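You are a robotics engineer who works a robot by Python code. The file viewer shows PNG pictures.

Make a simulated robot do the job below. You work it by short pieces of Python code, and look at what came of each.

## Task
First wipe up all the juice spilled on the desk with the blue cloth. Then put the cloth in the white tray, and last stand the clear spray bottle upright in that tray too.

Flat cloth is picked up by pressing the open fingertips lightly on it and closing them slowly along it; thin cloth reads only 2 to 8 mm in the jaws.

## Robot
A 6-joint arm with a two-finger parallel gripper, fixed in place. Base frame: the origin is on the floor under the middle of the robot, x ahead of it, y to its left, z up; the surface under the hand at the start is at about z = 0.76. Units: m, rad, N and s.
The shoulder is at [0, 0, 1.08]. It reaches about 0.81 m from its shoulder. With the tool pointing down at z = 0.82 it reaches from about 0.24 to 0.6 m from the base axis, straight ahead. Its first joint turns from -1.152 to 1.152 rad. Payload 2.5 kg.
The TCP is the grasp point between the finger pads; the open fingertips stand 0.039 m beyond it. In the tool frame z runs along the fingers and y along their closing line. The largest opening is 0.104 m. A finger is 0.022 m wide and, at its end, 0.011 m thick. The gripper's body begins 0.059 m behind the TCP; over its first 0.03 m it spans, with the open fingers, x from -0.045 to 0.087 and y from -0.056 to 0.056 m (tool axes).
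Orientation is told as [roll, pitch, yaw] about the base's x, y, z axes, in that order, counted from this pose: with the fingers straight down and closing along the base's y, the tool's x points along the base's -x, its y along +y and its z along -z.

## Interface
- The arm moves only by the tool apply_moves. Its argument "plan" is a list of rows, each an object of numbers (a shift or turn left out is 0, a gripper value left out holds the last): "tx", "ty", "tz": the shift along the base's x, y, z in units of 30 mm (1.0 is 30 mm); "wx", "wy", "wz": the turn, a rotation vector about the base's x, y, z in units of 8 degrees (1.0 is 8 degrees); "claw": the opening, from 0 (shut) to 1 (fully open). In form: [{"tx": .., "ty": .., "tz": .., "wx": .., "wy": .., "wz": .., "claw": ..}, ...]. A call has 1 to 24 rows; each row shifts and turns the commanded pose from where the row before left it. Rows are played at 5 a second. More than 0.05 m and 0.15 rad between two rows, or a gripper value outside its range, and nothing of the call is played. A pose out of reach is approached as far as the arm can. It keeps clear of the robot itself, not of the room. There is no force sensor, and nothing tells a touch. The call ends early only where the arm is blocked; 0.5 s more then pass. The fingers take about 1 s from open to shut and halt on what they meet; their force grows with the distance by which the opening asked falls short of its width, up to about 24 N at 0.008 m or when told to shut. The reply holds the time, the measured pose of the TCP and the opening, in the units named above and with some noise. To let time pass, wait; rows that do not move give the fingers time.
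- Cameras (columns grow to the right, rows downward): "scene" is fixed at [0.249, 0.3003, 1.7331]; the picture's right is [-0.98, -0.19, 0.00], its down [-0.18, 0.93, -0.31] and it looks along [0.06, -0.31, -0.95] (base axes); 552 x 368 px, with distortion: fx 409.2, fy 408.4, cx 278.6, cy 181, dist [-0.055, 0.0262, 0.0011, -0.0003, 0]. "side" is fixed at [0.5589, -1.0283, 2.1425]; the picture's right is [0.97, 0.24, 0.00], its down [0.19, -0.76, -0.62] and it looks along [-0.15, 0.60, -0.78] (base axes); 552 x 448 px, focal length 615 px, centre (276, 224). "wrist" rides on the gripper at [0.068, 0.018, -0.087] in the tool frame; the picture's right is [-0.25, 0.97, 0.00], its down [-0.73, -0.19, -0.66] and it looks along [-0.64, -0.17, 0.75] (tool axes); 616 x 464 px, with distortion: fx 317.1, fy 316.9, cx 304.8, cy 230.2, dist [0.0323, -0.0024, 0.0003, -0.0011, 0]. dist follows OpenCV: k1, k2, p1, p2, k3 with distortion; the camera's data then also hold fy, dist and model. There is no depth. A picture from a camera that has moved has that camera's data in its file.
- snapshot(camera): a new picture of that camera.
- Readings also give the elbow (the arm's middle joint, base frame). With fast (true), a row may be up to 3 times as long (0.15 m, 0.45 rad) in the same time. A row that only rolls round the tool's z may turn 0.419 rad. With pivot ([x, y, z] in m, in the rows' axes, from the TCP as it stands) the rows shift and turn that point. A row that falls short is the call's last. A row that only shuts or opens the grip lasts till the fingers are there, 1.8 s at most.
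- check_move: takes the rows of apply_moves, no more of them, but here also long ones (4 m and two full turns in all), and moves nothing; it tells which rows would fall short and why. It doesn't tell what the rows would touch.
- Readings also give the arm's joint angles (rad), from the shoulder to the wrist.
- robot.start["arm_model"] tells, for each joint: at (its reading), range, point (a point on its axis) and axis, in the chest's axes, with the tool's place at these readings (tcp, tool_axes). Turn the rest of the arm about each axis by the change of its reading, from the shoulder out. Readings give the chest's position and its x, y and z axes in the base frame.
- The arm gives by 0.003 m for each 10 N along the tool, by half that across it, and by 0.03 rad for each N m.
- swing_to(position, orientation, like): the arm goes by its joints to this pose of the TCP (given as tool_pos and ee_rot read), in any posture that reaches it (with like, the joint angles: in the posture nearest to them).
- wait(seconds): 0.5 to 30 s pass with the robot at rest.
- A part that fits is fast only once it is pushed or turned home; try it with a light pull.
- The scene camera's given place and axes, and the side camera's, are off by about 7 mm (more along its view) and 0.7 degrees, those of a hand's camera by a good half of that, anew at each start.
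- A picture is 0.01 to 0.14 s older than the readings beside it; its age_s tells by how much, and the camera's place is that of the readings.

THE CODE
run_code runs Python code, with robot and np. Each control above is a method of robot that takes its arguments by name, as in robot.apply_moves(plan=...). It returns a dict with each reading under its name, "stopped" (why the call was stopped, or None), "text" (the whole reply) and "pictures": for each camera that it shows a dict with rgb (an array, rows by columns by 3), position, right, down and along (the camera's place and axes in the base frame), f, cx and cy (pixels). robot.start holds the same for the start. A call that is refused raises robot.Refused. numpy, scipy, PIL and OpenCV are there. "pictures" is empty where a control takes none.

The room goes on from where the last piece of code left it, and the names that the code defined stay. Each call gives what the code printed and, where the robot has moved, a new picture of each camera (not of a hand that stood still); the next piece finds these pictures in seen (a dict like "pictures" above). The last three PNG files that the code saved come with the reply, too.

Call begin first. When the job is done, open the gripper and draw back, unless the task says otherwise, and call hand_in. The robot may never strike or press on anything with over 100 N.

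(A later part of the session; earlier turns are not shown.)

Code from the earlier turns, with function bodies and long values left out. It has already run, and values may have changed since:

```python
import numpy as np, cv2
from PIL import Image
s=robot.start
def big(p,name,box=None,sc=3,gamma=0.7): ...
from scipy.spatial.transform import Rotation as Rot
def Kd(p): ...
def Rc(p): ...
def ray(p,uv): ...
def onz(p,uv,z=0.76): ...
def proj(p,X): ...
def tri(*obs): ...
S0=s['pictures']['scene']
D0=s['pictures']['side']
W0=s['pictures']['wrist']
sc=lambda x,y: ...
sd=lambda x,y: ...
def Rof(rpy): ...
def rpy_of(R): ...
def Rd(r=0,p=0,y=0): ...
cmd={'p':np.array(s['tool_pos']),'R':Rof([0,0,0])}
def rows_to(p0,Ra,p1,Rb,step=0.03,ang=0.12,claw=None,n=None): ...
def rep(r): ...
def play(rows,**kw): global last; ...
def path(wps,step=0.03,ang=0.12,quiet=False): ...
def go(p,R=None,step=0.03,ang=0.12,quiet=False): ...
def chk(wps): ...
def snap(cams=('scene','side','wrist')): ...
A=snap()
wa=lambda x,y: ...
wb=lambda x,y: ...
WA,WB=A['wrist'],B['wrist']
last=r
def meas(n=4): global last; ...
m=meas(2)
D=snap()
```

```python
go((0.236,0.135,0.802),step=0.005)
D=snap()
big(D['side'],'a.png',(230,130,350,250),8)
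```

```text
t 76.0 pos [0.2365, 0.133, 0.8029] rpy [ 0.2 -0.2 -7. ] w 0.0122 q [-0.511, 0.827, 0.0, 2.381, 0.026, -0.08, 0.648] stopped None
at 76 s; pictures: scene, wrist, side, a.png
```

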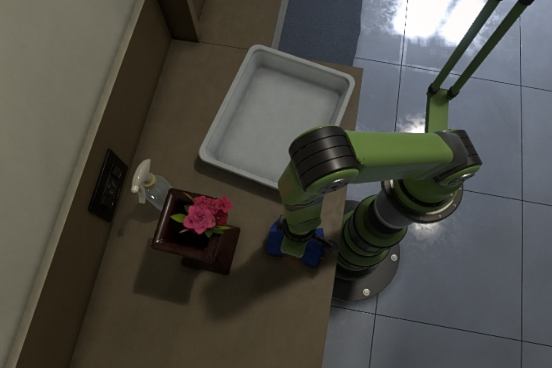

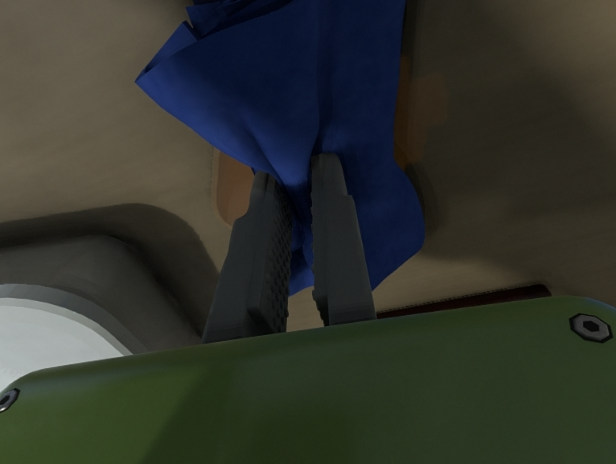

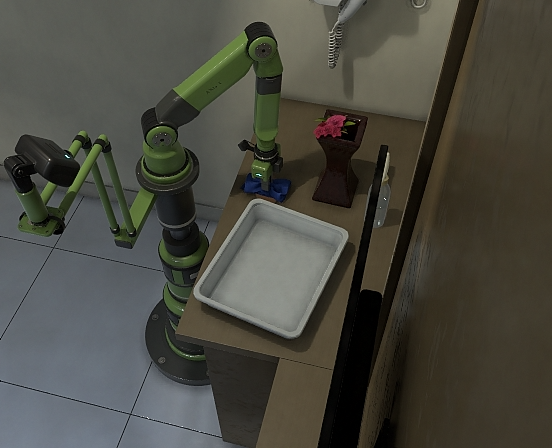

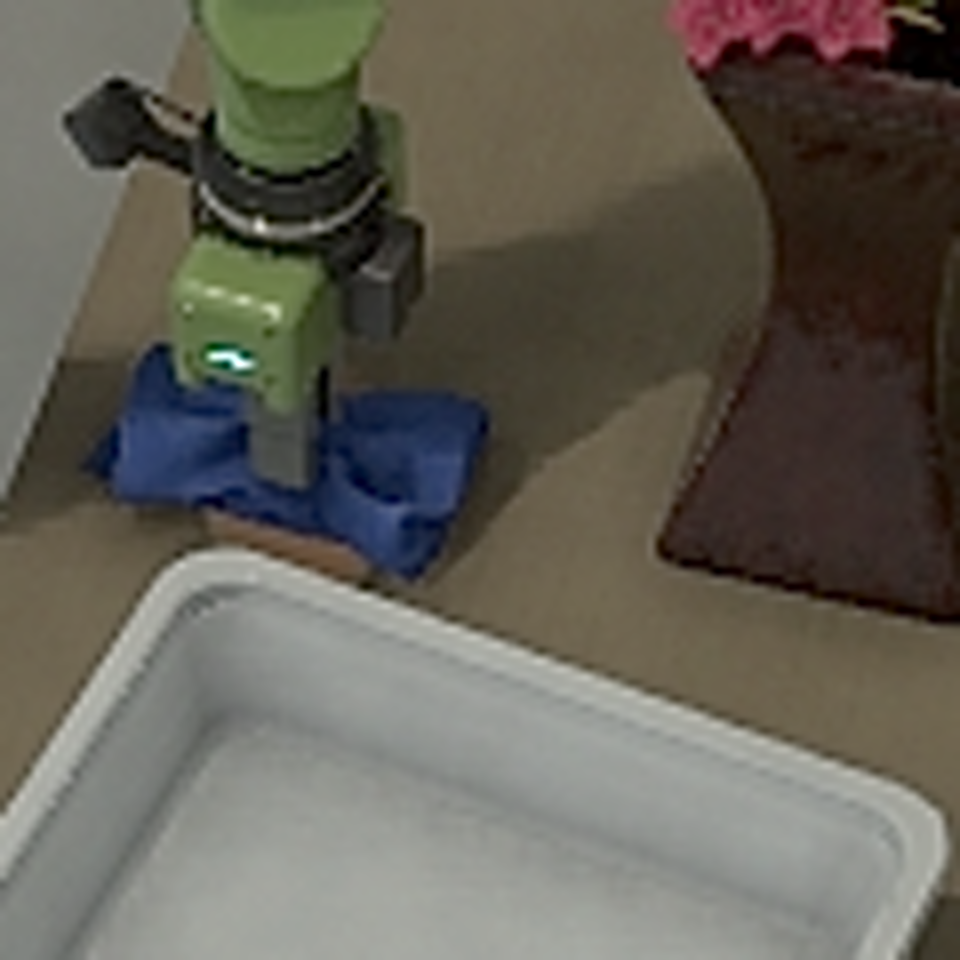

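```python
W=D['wrist']
print([onz(W,q,0.757) for q in [(105,236),(0,252),(195,335),(218,215),(218,150)]])
print('rim',[onz(W,q,0.83) for q in [(20,284),(80,305),(130,355)]])
print('rim W0', [onz(W0,q,0.83) for q in [(155,0),(190,110),(226,240)]])
print('rim tri',tri((W0,(222,250)),(S0,sc(420,418))),tri((WA,(140,203)),(W,(40,287))))
chk([((0.236,0.09,0.802),None),((0.21,0.09,0.802),None)])
```

```text
[array([0.2416, 0.012 , 0.757 ]), array([ 0.2295, -0.0512,  0.757 ]), array([ 0.3474, -0.002 ,  0.757 ]), array([0.2519, 0.0778, 0.757 ]), array([0.2195, 0.0981, 0.757 ])]
rim [array([0.2084, 0.0577, 0.83  ]), array([0.2223, 0.0649, 0.83  ]), array([0.2527, 0.0571, 0.83  ])]
rim W0 [array([0.2448, 0.053 , 0.83  ]), array([0.3226, 0.0385, 0.83  ]), array([0.4784, 0.0039, 0.83  ])]
rim tri (array([ 0.5019, -0.015 ,  0.8197]), [0.0007, 0.0007]) (array([0.2203, 0.0388, 0.8163]), [0.0004, 0.0004])
every row is in reach
at 76 s; pictures: scene, wrist, side
```

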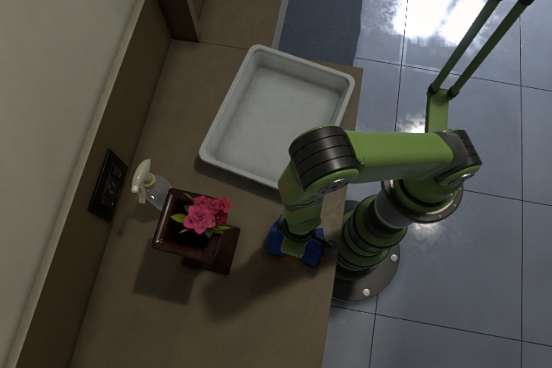

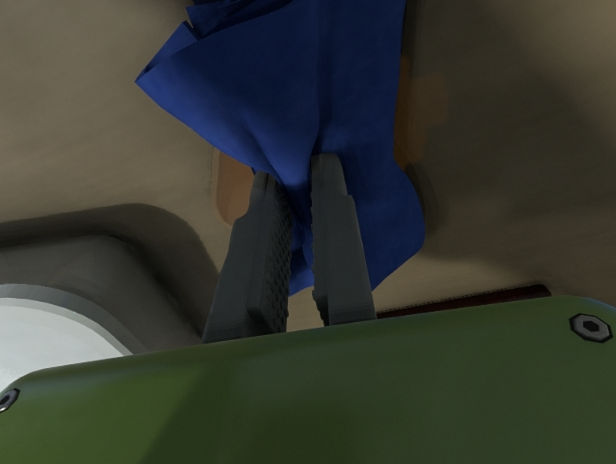

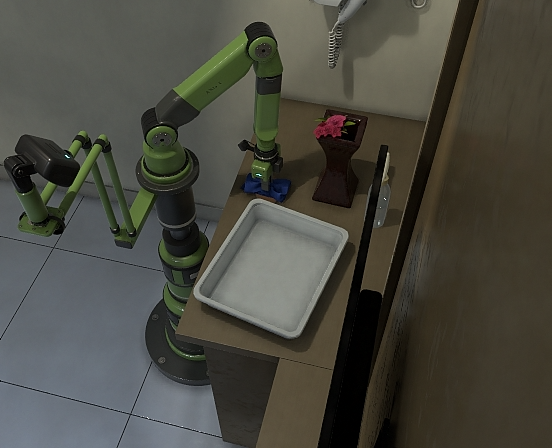

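```python
go((0.24,0.082,0.801),step=0.004)
robot.wait(seconds=1.5)
go((0.238,0.225,0.801),step=0.005)
D=snap()
big(D['side'],'a.png',(230,130,350,250),8)
```

```text
t 79.2 pos [0.2412, 0.0791, 0.8021] rpy [ 0.1  0.  -7. ] w 0.0122 q [-0.316, 0.833, 0.0, 2.447, 0.023, -0.162, 0.497] stopped None
t 87.4 pos [0.2378, 0.2226, 0.8018] rpy [ 0.   0.1 -7. ] w 0.0122 q [-0.749, 0.857, 0.0, 2.171, -0.026, 0.131, 0.833] stopped None
at 87 s; pictures: scene, wrist, side, a.png
```

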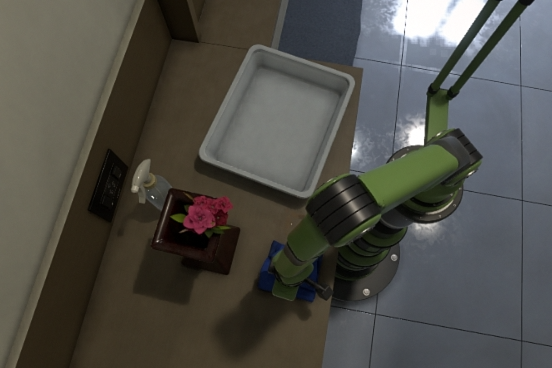

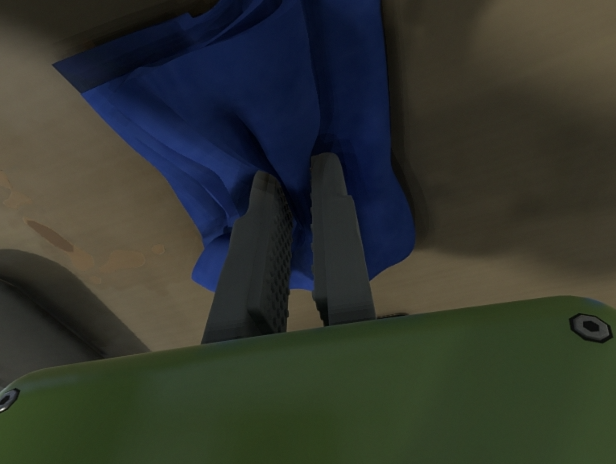

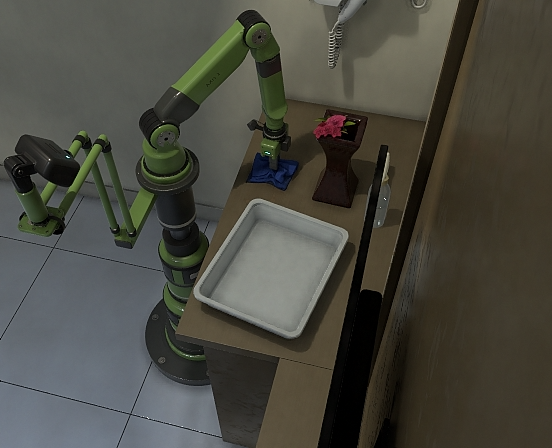

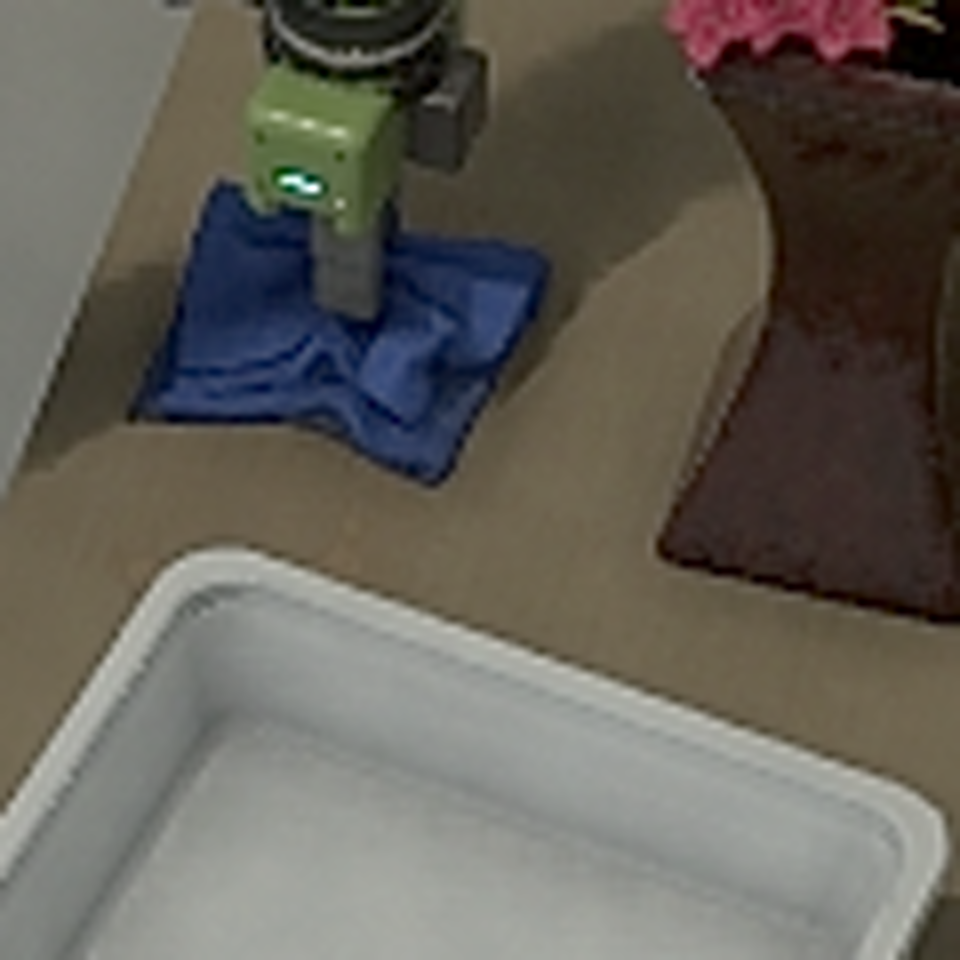

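```python
def ortho(p,name,x0=0.12,x1=0.40,y0=-0.02,y1=0.32,z=0.757,res=0.0005,enh=True):
    xs=np.arange(x0,x1,res);ys=np.arange(y0,y1,res)
    X,Y=np.meshgrid(xs,ys,indexing='ij')
    P=np.stack([X,Y,np.full_like(X,z)],-1).reshape(-1,3)
    c=(P-p['position'])@Rc(p).T;K,d=Kd(p)
    a=c[:,0]/c[:,2];b=c[:,1]/c[:,2];r2=a*a+b*b;k=1+d[0]*r2+d[1]*r2*r2
    u=K[0,0]*(a*k+2*d[2]*a*b+d[3]*(r2+2*a*a))+K[0,2];v=K[1,1]*(b*k+d[2]*(r2+2*b*b)+2*d[3]*a*b)+K[1,2]
    bad=(c[:,2]<=0)|(r2>3);u[bad]=-9;v[bad]=-9
    im=cv2.remap(p['rgb'],u.reshape(X.shape).astype(np.float32),v.reshape(X.shape).astype(np.float32),cv2.INTER_CUBIC)
    g=(255*(im/255.)**0.65).astype(np.uint8)
    outs=[g]
    if enh:
        f=cv2.GaussianBlur(im.astype(float),(0,0),2)+1
        e=(f[...,0]-f[...,1])/(f[...,0]+f[...,1]);m=np.median(e[(e>0.02)&(e<0.2)])
        e=np.clip((e-m)/0.04*128+100,0,255).astype(np.uint8);outs.append(np.dstack([e]*3))
    for o in outs:
        for x in np.arange(np.ceil(x0*20)/20,x1,0.05):
            i=int((x-x0)/res);cv2.line(o,(0,i),(12,i),(255,255,0));cv2.putText(o,'%.2f'%x,(14,i+4),0,0.4,(255,255,0))
            for y in np.arange(np.ceil(y0*20)/20,y1,0.05): cv2.circle(o,(int((y-y0)/res),i),1,(0,255,255),-1)
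        for y in np.arange(np.ceil(y0*20)/20,y1,0.05):
            j=int((y-y0)/res);cv2.line(o,(j,0),(j,12),(255,255,0));cv2.putText(o,'%.2f'%y,(j-14,24),0,0.4,(255,255,0))
    Image.fromarray(np.hstack(outs)).save(name)
go((0.24,0.25,0.85),step=0.012,quiet=True)
go((0.22,0.25,0.89),Rd(0,18,-7),step=0.015)
D=snap()
ortho(D['wrist'],'a.png')
```

```text
t 89.9 pos [0.2199, 0.2474, 0.8899] rpy [ 0.  17.9 -7. ] w 0.0122 q [-0.702, 0.681, 0.0, 2.011, 0.148, 0.813, 0.307] stopped None
at 90 s; pictures: scene, wrist, side, a.png
```

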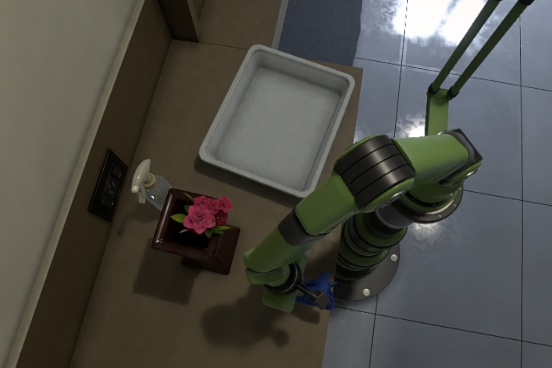

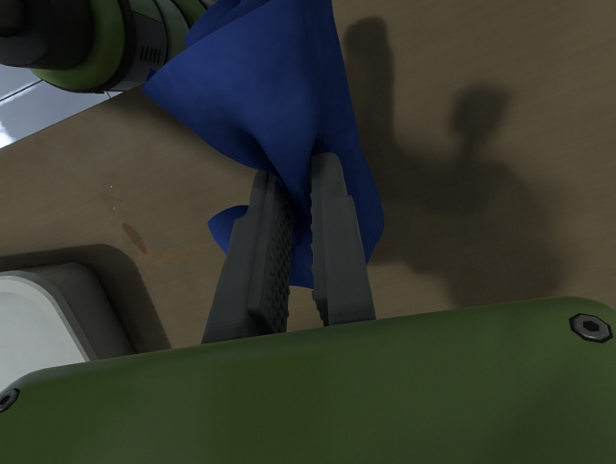

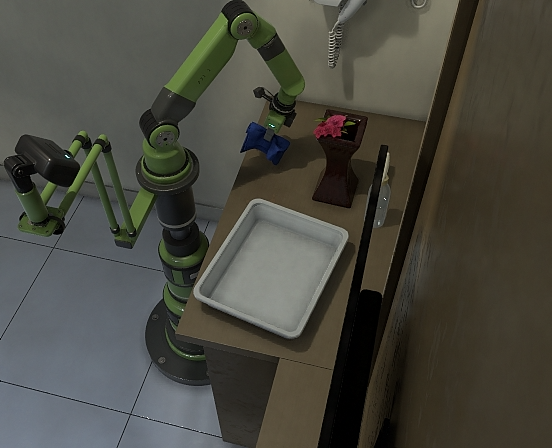

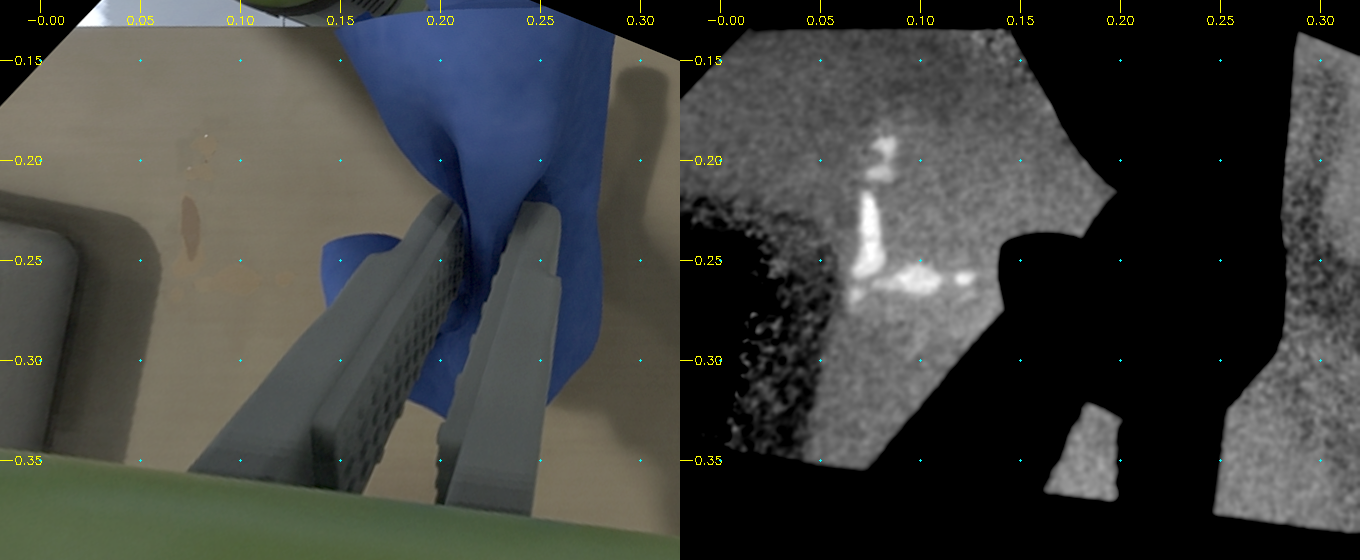

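```python
def tip(x,y,z,R): return (np.array([x,y,z])-0.039*R[:,2],R)
Rt=Rd(-18,0,-7)
print(Rt[:,2])
r=chk([tip(0.26,0.15,0.80,Rt),tip(0.26,0.15,0.764,Rt),tip(0.265,0.062,0.764,Rt),tip(0.22,0.068,0.764,Rt),tip(0.19,0.072,0.764,Rt)])
print(r.keys())
# kinematic model
am=s['arm_model']
def fk(q):
    T=np.eye(4);pts=[]
    for i in range(7):
        a=np.array(am['axis'][i]);p=np.array(am['point'][i]);pts.append((T@np.r_[p,1])[:3])
        if np.linalg.norm(a)<.5: continue
        R=Rot.from_rotvec(a/np.linalg.norm(a)*(q[i]-am['at'][i])).as_matrix()
        M=np.eye(4);M[:3,:3]=R;M[:3,3]=p-R@p;T=T@M
    o=np.array([0,0,1.08])
    return (T@np.r_[am['tcp'],1])[:3]+o, T[:3,:3]@np.array(am['tool_axes']).T, np.array(pts)+o
from scipy.optimize import least_squares
def ik(p,R,q0):
    idx=[0,1,3,4,5,6];q=np.array(q0,float)
    def f(x):
        q[idx]=x;a,b,_=fk(q);return np.r_[a-p,0.3*Rot.from_matrix(b@R.T).as_rotvec()]
    r=least_squares(f,q[idx].copy());q[idx]=r.x;return q.copy(),np.linalg.norm(r.fun)
def sim(wps,q=None,p=None,R=None,show=True):
    q=np.array(last['joint angles'] if q is None else q);p=cmd['p'] if p is None else p;R=cmd['R'] if R is None else R
    for w in wps:
        p1=np.array(w[0],float);R1=w[1] if w[1] is not None else R
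        rv=Rot.from_matrix(R1@R.T).as_rotvec();n=max(2,int(np.linalg.norm(p1-p)/0.015),int(np.linalg.norm(rv)/0.08));mx=0
        for t in np.linspace(0,1,n+1)[1:]:
            qn,e=ik(p+(p1-p)*t,Rot.from_rotvec(rv*t).as_matrix()@R,q);mx=max(mx,abs(qn-q).max());q=qn
        p,R=p1,R1
        if show: print(p.round(3),q.round(2),'err %.4f maxstep %.2f'%(e,mx),'wrist',fk(q)[2][5].round(3),'elbow',fk(q)[2][3].round(3))
    return q
print(fk(last['joint angles'])[0],last['tool_pos'])
sim([tip(0.26,0.15,0.80,Rt),tip(0.26,0.15,0.764,Rt),tip(0.265,0.062,0.764,Rt),tip(0.22,0.068,0.764,Rt),tip(0.19,0.072,0.764,Rt)])
Rt2=Rd(-16,14,-7)
sim([tip(0.26,0.15,0.80,Rt2),tip(0.26,0.15,0.764,Rt2),tip(0.265,0.062,0.764,Rt2),tip(0.22,0.068,0.764,Rt2),tip(0.19,0.072,0.764,Rt2)])
```

```text
[-0.0377 -0.3067 -0.9511]
every row is in reach
dict_keys(['stopped', 'text', 'every row is in reach', 'pictures'])
[0.2194 0.2474 0.8896] [0.2199, 0.2474, 0.8899]
[0.261 0.162 0.837] [-0.7   0.8   0.    2.08 -0.59  0.62  1.06] err 0.0000 maxstep 0.13 wrist [0.269 0.226 1.035] elbow [0.196 0.165 1.29 ]
[0.261 0.162 0.801] [-0.7   0.91  0.    2.05 -0.63  0.53  1.16] err 0.0000 maxstep 0.05 wrist [0.269 0.226 0.999] elbow [0.213 0.178 1.261]
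[0.266 0.074 0.801] [-0.47  0.88  0.    2.23 -1.01  0.38  1.4 ] err 0.0000 maxstep 0.10 wrist [0.274 0.138 0.999] elbow [0.243 0.122 1.269]
[0.221 0.08  0.801] [-0.56  0.87  0.    2.37 -1.26  0.3   1.8 ] err 0.0000 maxstep 0.15 wrist [0.229 0.144 0.999] elbow [0.229 0.144 1.271]
[0.191 0.084 0.801] [-0.64  0.88  0.    2.45 -1.49  0.26  2.14] err 0.0000 maxstep 0.18 wrist [0.199 0.148 0.999] elbow [0.218 0.162 1.27 ]
[0.27  0.16  0.836] [-0.57  0.86  0.    1.93 -0.31  0.84  0.52] err 0.0000 maxstep 0.07 wrist [0.325 0.211 1.031] elbow [0.225 0.146 1.274]
[0.27 0.16 0.8 ] [-0.57  0.96  0.    1.9  -0.3   0.75  0.56] err 0.0000 maxstep 0.05 wrist [0.325 0.211 0.995] elbow [0.24  0.156 1.247]
[0.275 0.072 0.8  ] [-0.36  0.93  0.    2.05 -0.43  0.61  0.55] err 0.0000 maxstep 0.05 wrist [0.33  0.123 0.995] elbow [0.263 0.098 1.256]
[0.23  0.078 0.8  ] [-0.42  0.9   0.    2.2  -0.41  0.47  0.69] err 0.0000 maxstep 0.05 wrist [0.285 0.129 0.995] elbow [0.251 0.113 1.264]
[0.2   0.082 0.8  ] [-0.48  0.89  0.    2.3  -0.4   0.37  0.78] err 0.0000 maxstep 0.05 wrist [0.255 0.133 0.995] elbow [0.243 0.126 1.266]
at 92 s; pictures: scene, wrist, side
```

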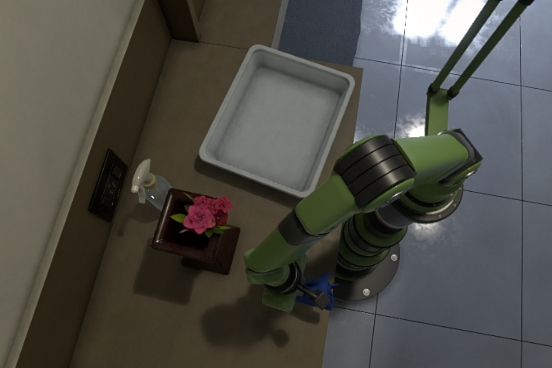

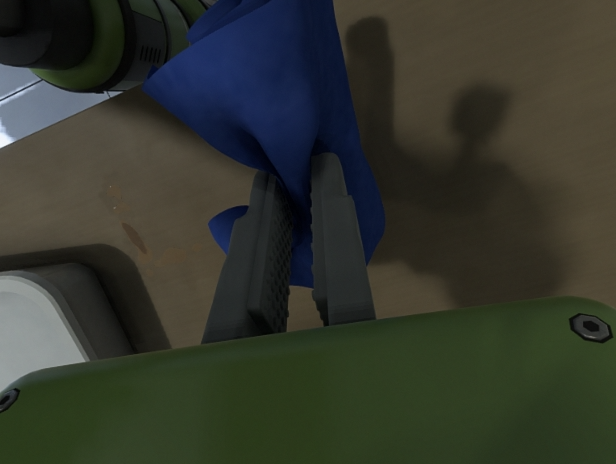

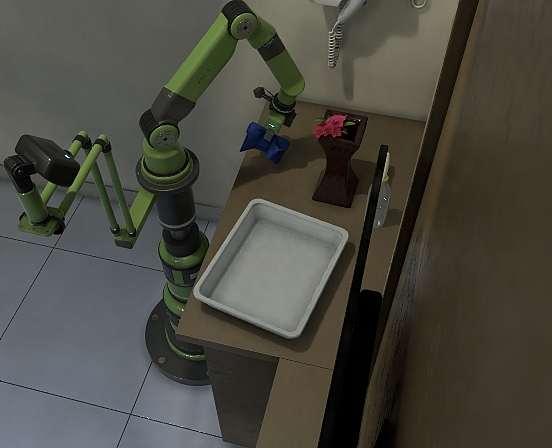

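```python
print('leaf',tri((S0,sc(520,622)),(D0,sd(465,150))),'flower',tri((A['scene'],(233,203)),(D0,sd(463,190))))
cmd['p']=cmd['p']+np.array([0.0005,-0.0025,0.0007])
path([tip(0.25,0.16,0.83,Rt)],step=0.02)
path([tip(0.258,0.155,0.772,Rt)],step=0.01)
path([tip(0.259,0.15,0.767,Rt)],step=0.004);print(cmd['p'],meas(2))
path([tip(0.262,0.08,0.767,Rt)],step=0.005);print(cmd['p'],meas(2))
D=snap()
big(D['side'],'a.png',(230,130,350,250),8)
```

```text
leaf (array([0.3582, 0.1748, 1.0474]), [0.0062, 0.0062]) flower (array([0.3671, 0.1317, 1.0415]), [0.0048, 0.0048])
t 93.1 pos [0.2506, 0.1731, 0.8679] rpy [-17.8   0.2  -7. ] w 0.0118 q [-0.738, 0.712, 0.0, 2.098, -0.534, 0.698, 1.0] stopped None
t 94.8 pos [0.2609, 0.1673, 0.808] rpy [-17.8   0.1  -7. ] w 0.0118 q [-0.709, 0.89, 0.0, 2.051, -0.602, 0.557, 1.127] stopped None
t 95.6 pos [0.2599, 0.1612, 0.8035] rpy [-17.8   0.1  -6.9] w 0.0118 q [-0.698, 0.902, 0.0, 2.059, -0.625, 0.531, 1.152] stopped None
[0.2605 0.162  0.8041] [0.2598 0.1609 0.8038]
t 100.0 pos [0.2639, 0.0907, 0.8048] rpy [-17.8   0.2  -7. ] w 0.0118 q [-0.513, 0.874, 0.0, 2.215, -0.911, 0.396, 1.339] stopped None
[0.2635 0.092  0.8041] [0.264  0.091  0.8048]
at 101 s; pictures: scene, wrist, side, a.png
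```

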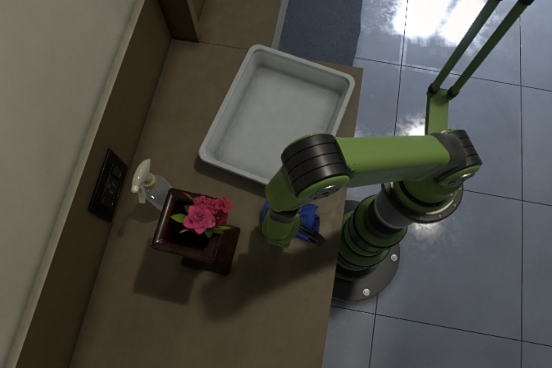

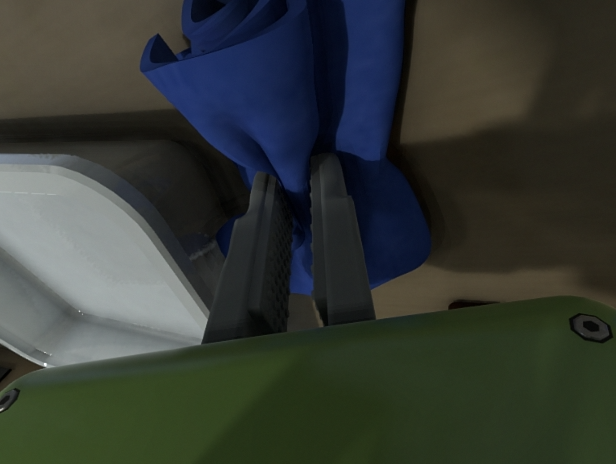

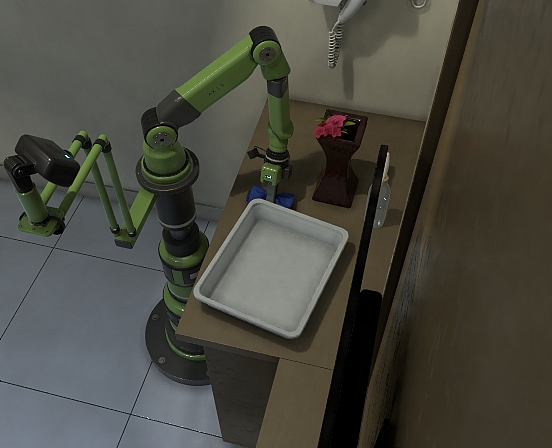

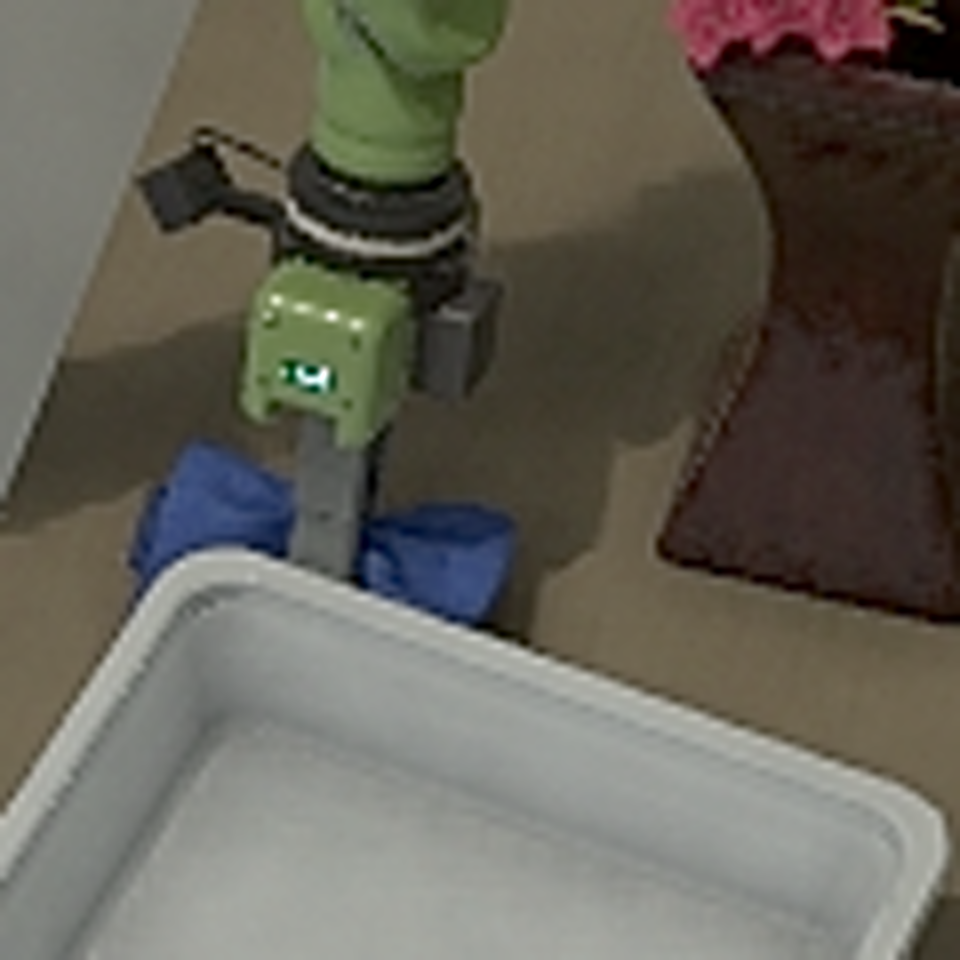

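```python
z=0.7655
path([tip(0.268,0.06,z,Rt)],step=0.004)
path([tip(0.225,0.064,z,Rt),tip(0.19,0.068,z,Rt)],step=0.004)
path([tip(0.225,0.064,z,Rt),tip(0.268,0.06,z,Rt),tip(0.262,0.078,z,Rt),tip(0.19,0.082,z,Rt),tip(0.2,0.10,z,Rt),tip(0.262,0.098,z,Rt),tip(0.258,0.16,z,Rt)],step=0.005)
path([tip(0.245,0.19,0.83,Rt)],step=0.012)
go((0.22,0.28,0.90),Rd(0,18,-7),step=0.015)
D=snap()
ortho(D['wrist'],'a.png')
```

```text
t 102.8 pos [0.2674, 0.0704, 0.8016] rpy [-17.8   0.1  -7. ] w 0.0118 q [-0.45, 0.876, 0.0, 2.231, -1.002, 0.38, 1.377] stopped None
t 107.3 pos [0.1917, 0.0775, 0.8019] rpy [-17.8   0.1  -7. ] w 0.0118 q [-0.616, 0.874, 0.0, 2.463, -1.559, 0.262, 2.185] stopped None
t 122.0 pos [0.2596, 0.1715, 0.8027] rpy [-17.9   0.1  -7. ] w 0.0118 q [-0.719, 0.913, 0.0, 2.035, -0.6, 0.55, 1.141] stopped None
t 123.8 pos [0.2459, 0.2018, 0.8664] rpy [-17.6   0.1  -6.9] w 0.0118 q [-0.806, 0.738, 0.0, 2.025, -0.501, 0.759, 0.997] stopped None
t 125.7 pos [0.219, 0.2792, 0.8973] rpy [ 0.  18.2 -6.9] w 0.0118 q [-0.763, 0.698, 0.0, 1.916, 0.122, 0.89, 0.361] stopped None
at 126 s; pictures: scene, wrist, side, a.png
```

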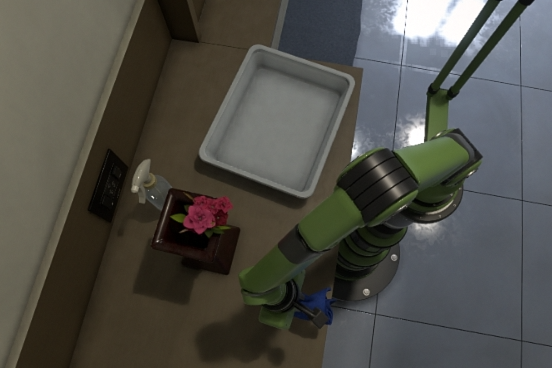

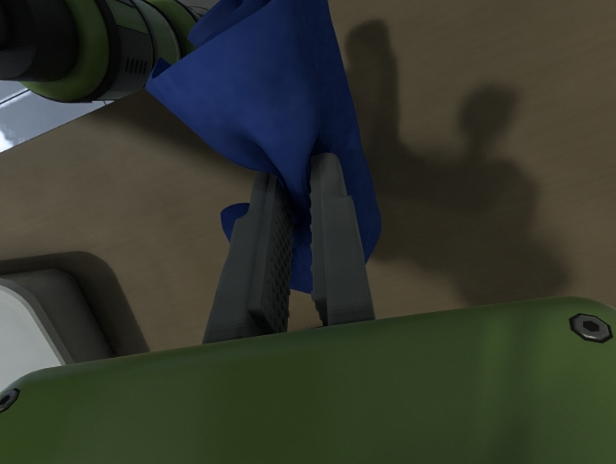

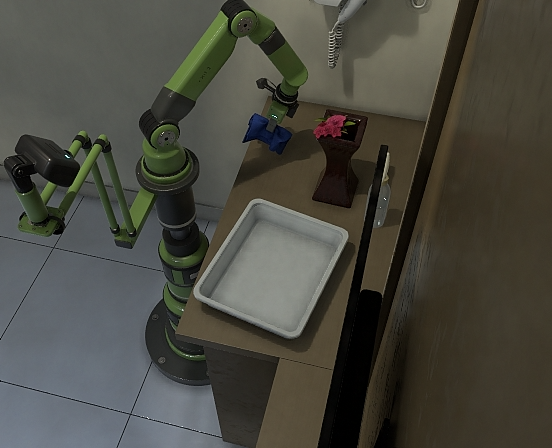

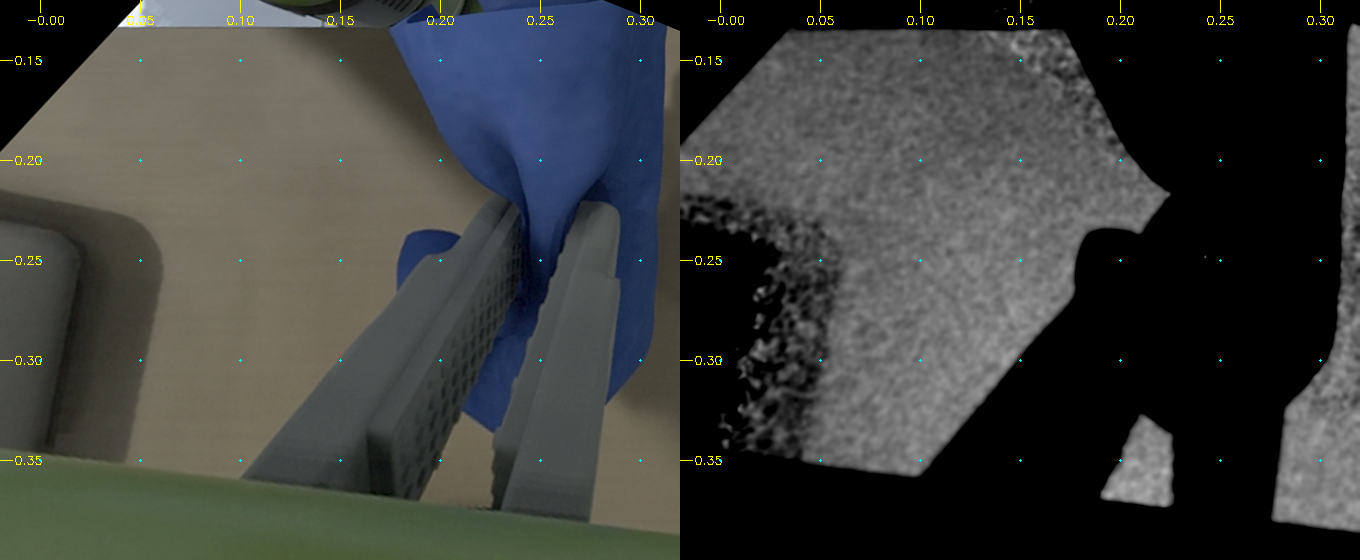

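```python
def avg(cam,n=6):
    ps=[robot.snapshot(camera=cam)['pictures'][cam] for i in range(n)]
    p=dict(ps[-1]);p['rgb']=np.mean([q['rgb'] for q in ps],0).round().astype(np.uint8)
    for k in ['position','right','down','along']: p[k]=np.mean([q[k] for q in ps],0)
    return p
go((0.215,0.15,0.92),Rd(0,15,-7),step=0.02)
E1=avg('wrist');ortho(E1,'a.png')
go((0.225,0.075,0.93),Rd(0,15,-7),step=0.02)
E2=avg('wrist');ortho(E2,'b.png')
```

```text
t 129.0 pos [0.2137, 0.15, 0.9184] rpy [ 0.2 15.3 -6.9] w 0.0118 q [-0.487, 0.482, 0.0, 2.271, 0.08, 0.724, 0.185] stopped None
t 131.4 pos [0.2237, 0.0737, 0.931] rpy [ 0.2 15.3 -6.9] w 0.0118 q [-0.234, 0.417, 0.0, 2.337, -0.033, 0.749, 0.019] stopped None
at 132 s; pictures: scene, wrist, side, a.png, b.png
```

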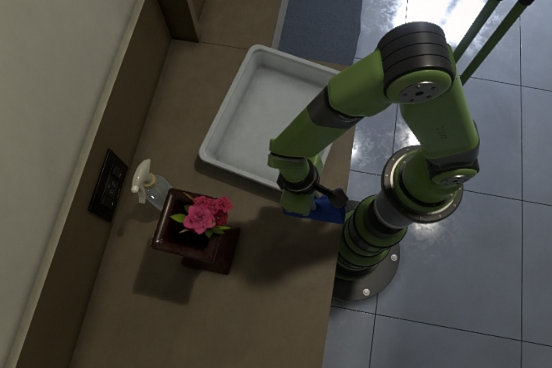

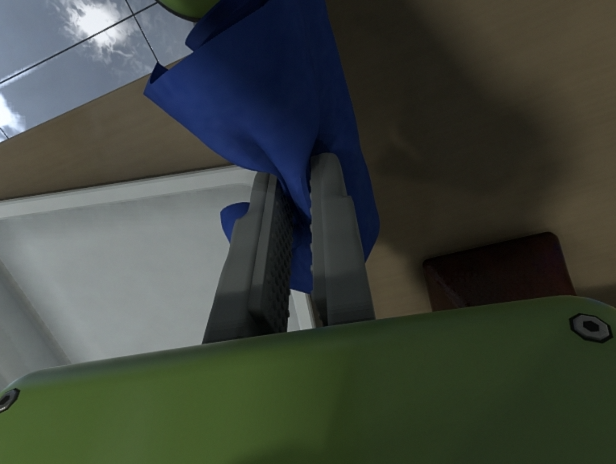

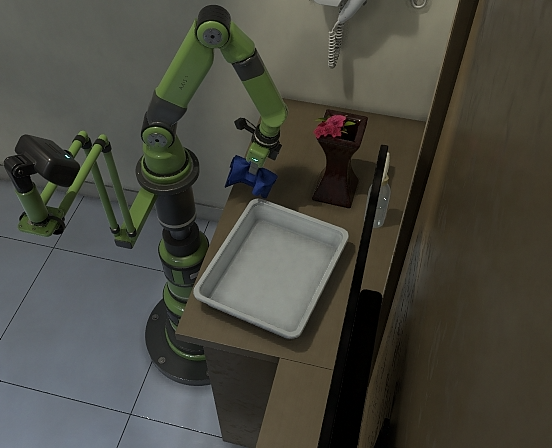

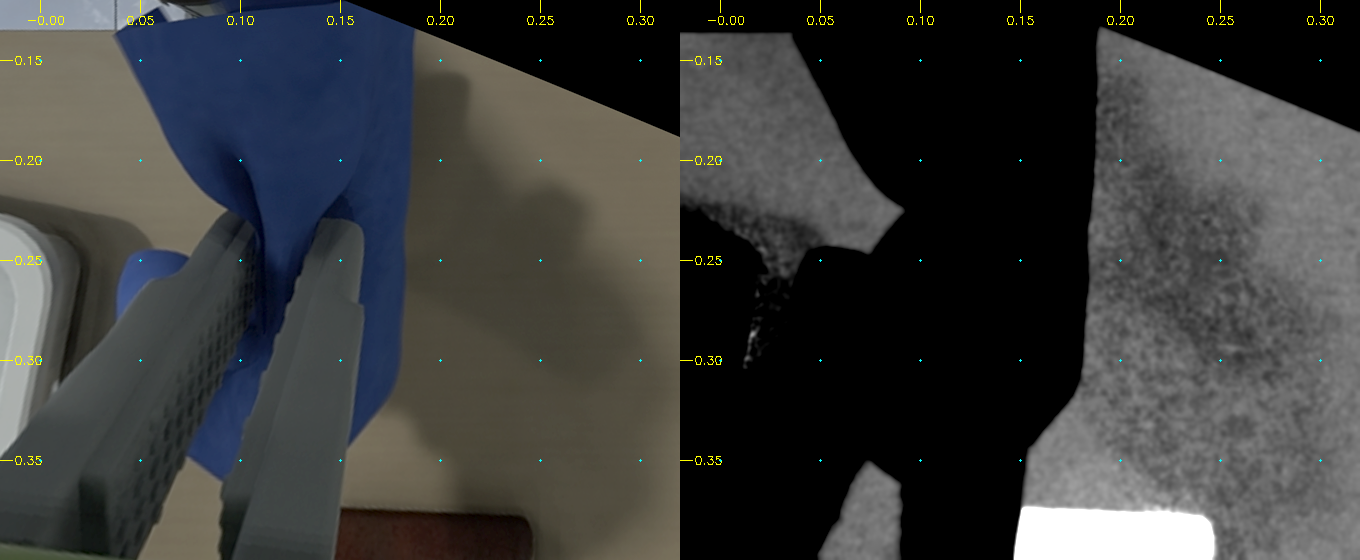

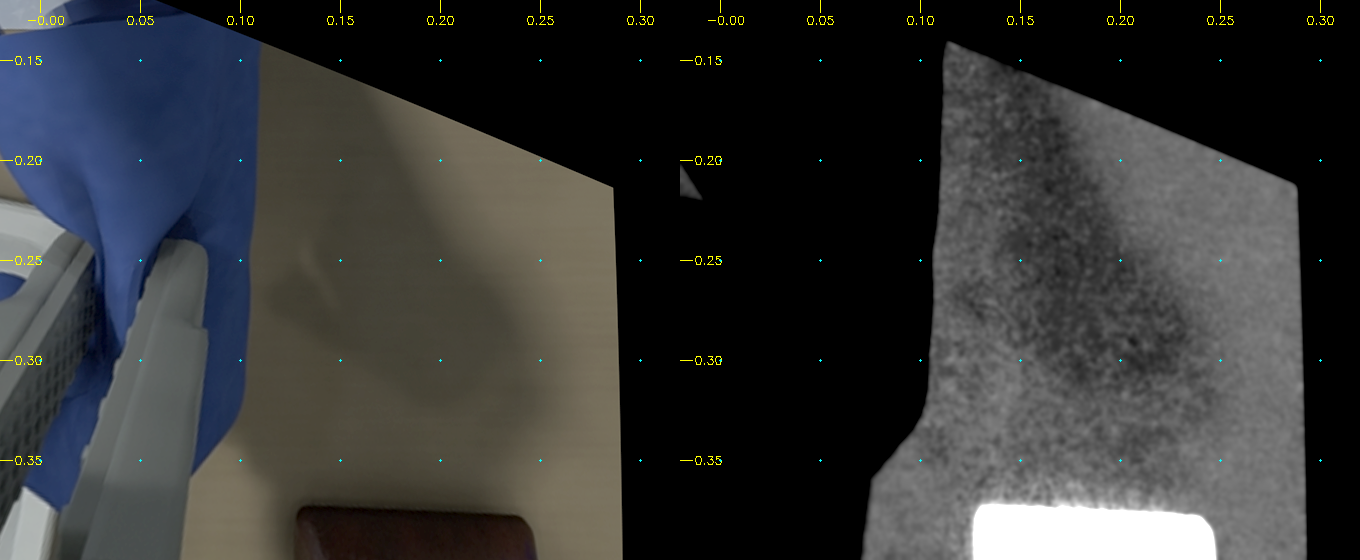

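```python
Ru=Rd(-12,0,-7);z=0.7645
path([tip(0.235,0.16,0.86,Ru),tip(0.24,0.21,0.80,Ru)],step=0.02)
path([tip(0.262,0.21,z,Ru)],step=0.008)
wps=[(0.266,0.075),(0.245,0.075),(0.245,0.21),(0.222,0.21),(0.222,0.078),(0.2,0.08),(0.2,0.2),(0.235,0.23)]
path([tip(x,y,z,Ru) for x,y in wps],step=0.006)
path([tip(0.235,0.24,0.83,Ru)],step=0.012)
go((0.22,0.30,0.90),Rd(0,18,-7),step=0.015)
E1=avg('wrist');ortho(E1,'a.png')
go((0.215,0.22,0.885),Rd(-10,15,-7),step=0.015)
E1=avg('wrist');ortho(E1,'b.png')
```

```text
t 135.3 pos [0.2429, 0.2181, 0.837] rpy [-11.7   0.1  -7.2] w 0.0118 q [-0.81, 0.796, 0.0, 2.053, -0.408, 0.55, 1.045] stopped None
t 137.0 pos [0.2637, 0.2174, 0.8015] rpy [-11.9   0.1  -7.2] w 0.0118 q [-0.766, 0.915, 0.0, 1.965, -0.435, 0.511, 1.047] stopped None
t 160.9 pos [0.2369, 0.2362, 0.8025] rpy [-11.8   0.   -7.2] w 0.0118 q [-0.855, 0.909, 0.0, 1.983, -0.4, 0.506, 1.108] stopped None
t 162.6 pos [0.2354, 0.2482, 0.8671] rpy [-11.7   0.   -7.1] w 0.0118 q [-0.874, 0.737, 0.0, 1.979, -0.377, 0.709, 0.986] stopped None
t 164.1 pos [0.2218, 0.3005, 0.9006] rpy [ 0.1 18.  -7. ] w 0.0112 q [-0.796, 0.721, 0.0, 1.845, 0.106, 0.935, 0.396] stopped None
t 167.9 pos [0.2178, 0.2201, 0.8854] rpy [-9.9 14.8 -7. ] w 0.0112 q [-0.738, 0.693, 0.0, 2.014, -0.106, 0.859, 0.511] stopped None
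at 169 s; pictures: scene, wrist, side, a.png, b.png
```

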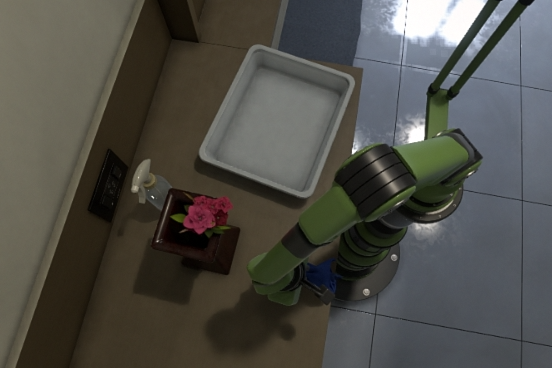

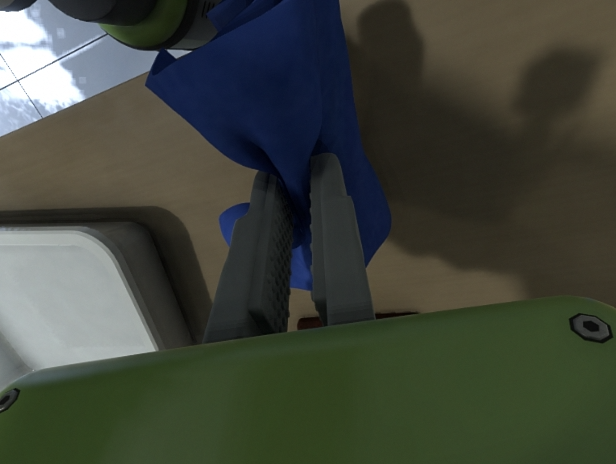

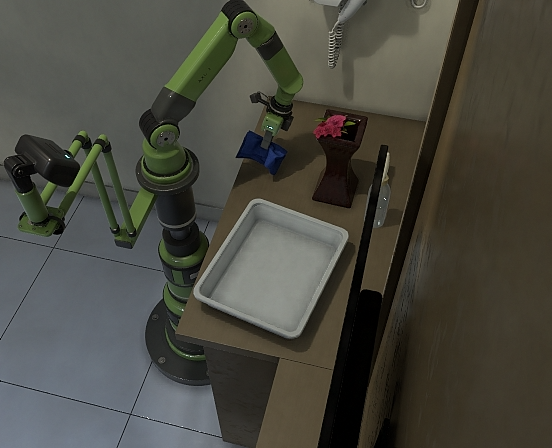

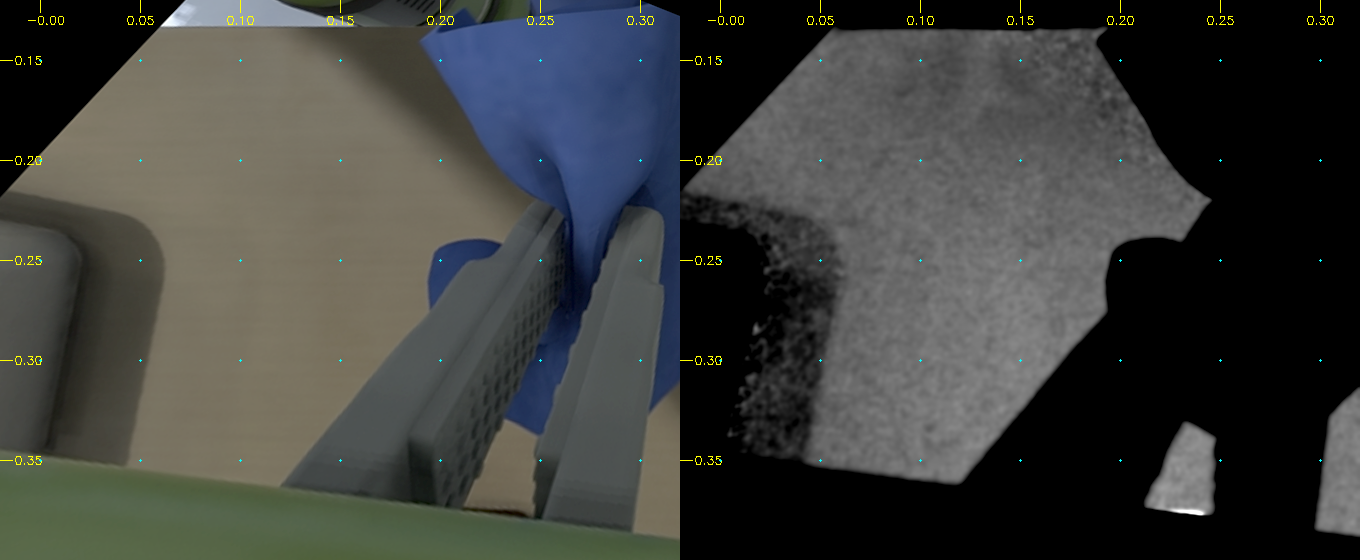

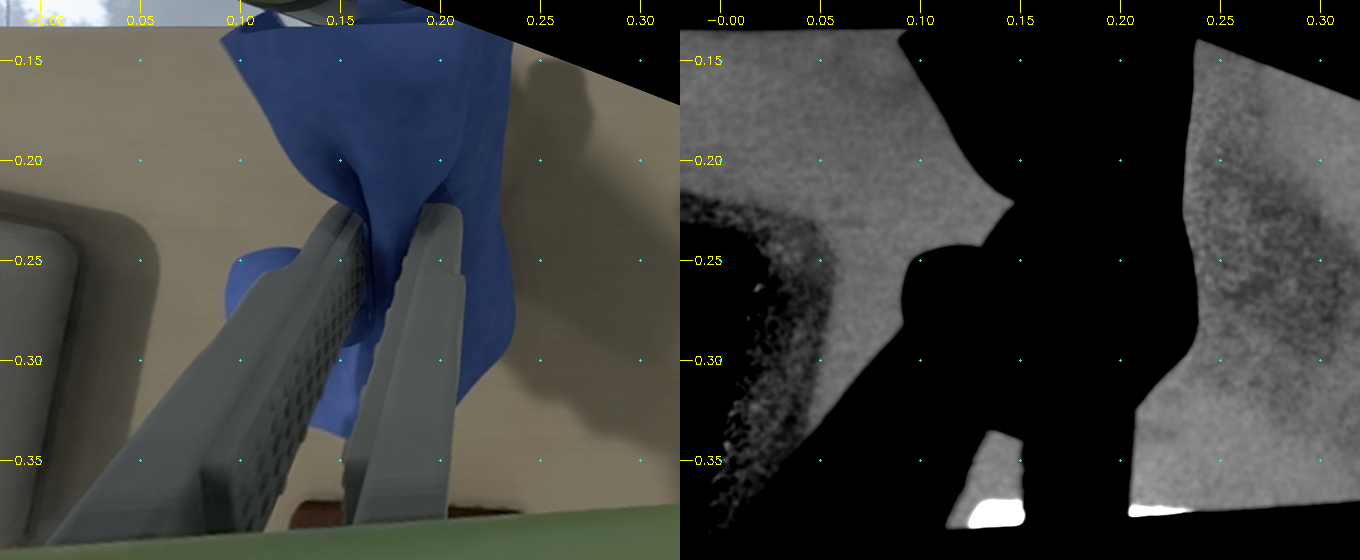

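```python
Rc_=Rd(0,0,-11)
wps=[((0.24,0.15,0.96),Rd(0,5,-7)),((0.27,0.0,0.97),Rd(0,3,-9)),((0.30,-0.22,0.96),Rc_)]
chk(wps+[((0.30,-0.22,0.82),Rc_)]);sim(wps+[((0.30,-0.22,0.82),Rc_)])
path(wps,step=0.02)
F=snap()
```

```text
every row is in reach
[0.24 0.15 0.96] [-0.52  0.33  0.    2.26 -0.1   0.72  0.38] err 0.0000 maxstep 0.05 wrist [0.258 0.148 1.168] elbow [0.115 0.066 1.383]
[0.27 0.   0.97] [ 0.01  0.26  0.    2.31 -0.17  0.72 -0.05] err 0.0000 maxstep 0.05 wrist [ 0.281 -0.002  1.178] elbow [ 0.113 -0.001  1.391]
[ 0.3  -0.22  0.96] [ 0.63  0.49  0.    1.96 -0.21  0.81 -0.65] err 0.0000 maxstep 0.06 wrist [ 0.3   -0.22   1.169] elbow [ 0.144 -0.106  1.359]
[ 0.3  -0.22  0.82] [ 0.63  0.85  0.    1.99 -0.09  0.35 -0.53] err 0.0000 maxstep 0.06 wrist [ 0.3   -0.22   1.029] elbow [ 0.214 -0.157  1.278]
t 176.6 pos [0.301, -0.221, 0.9606] rpy [  0.2  -0.1 -11.1] w 0.0112 q [0.632, 0.489, 0.0, 1.955, -0.204, 0.812, -0.658] stopped None
at 177 s; pictures: scene, wrist, side
```

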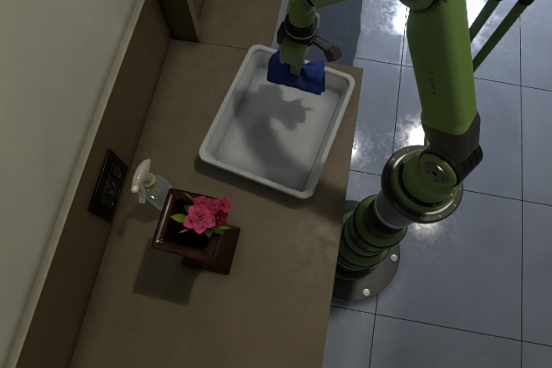

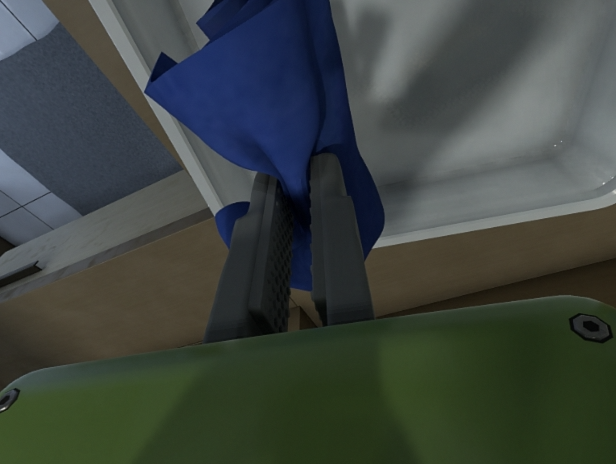

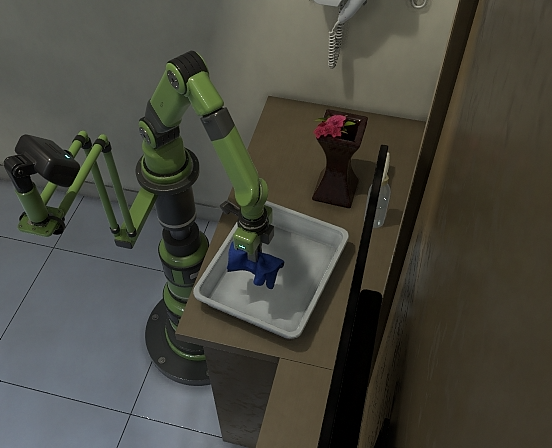

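```python
W=F['wrist']
print([onz(W,q,0.82) for q in [(90,0),(150,105),(215,213),(385,246),(600,205)]])
print([onz(F['scene'],q,0.82) for q in [(252,44),(355,78),(308,198),(198,156)]])
ortho(avg('scene'),'a.png',x0=0.12,x1=0.70,y0=-0.1,y1=0.42,res=0.0008)
go((0.305,-0.215,0.85),step=0.015)
F2=snap()
```

```text
[array([ 0.207 , -0.3097,  0.82  ]), array([ 0.2657, -0.3221,  0.82  ]), array([ 0.3637, -0.3391,  0.82  ]), array([ 0.4712, -0.2121,  0.82  ]), array([ 0.5035, -0.0296,  0.82  ])]
[array([ 0.4467, -0.3614,  0.82  ]), array([ 0.1639, -0.3085,  0.82  ]), array([0.2305, 0.0321, 0.82  ]), array([ 0.5075, -0.0223,  0.82  ])]
t 179.6 pos [0.3076, -0.214, 0.8491] rpy [  0.2  -0.2 -10.9] w 0.0112 q [0.611, 0.77, 0.0, 1.991, -0.101, 0.44, -0.541] stopped None
at 180 s; pictures: scene, wrist, side, a.png
```

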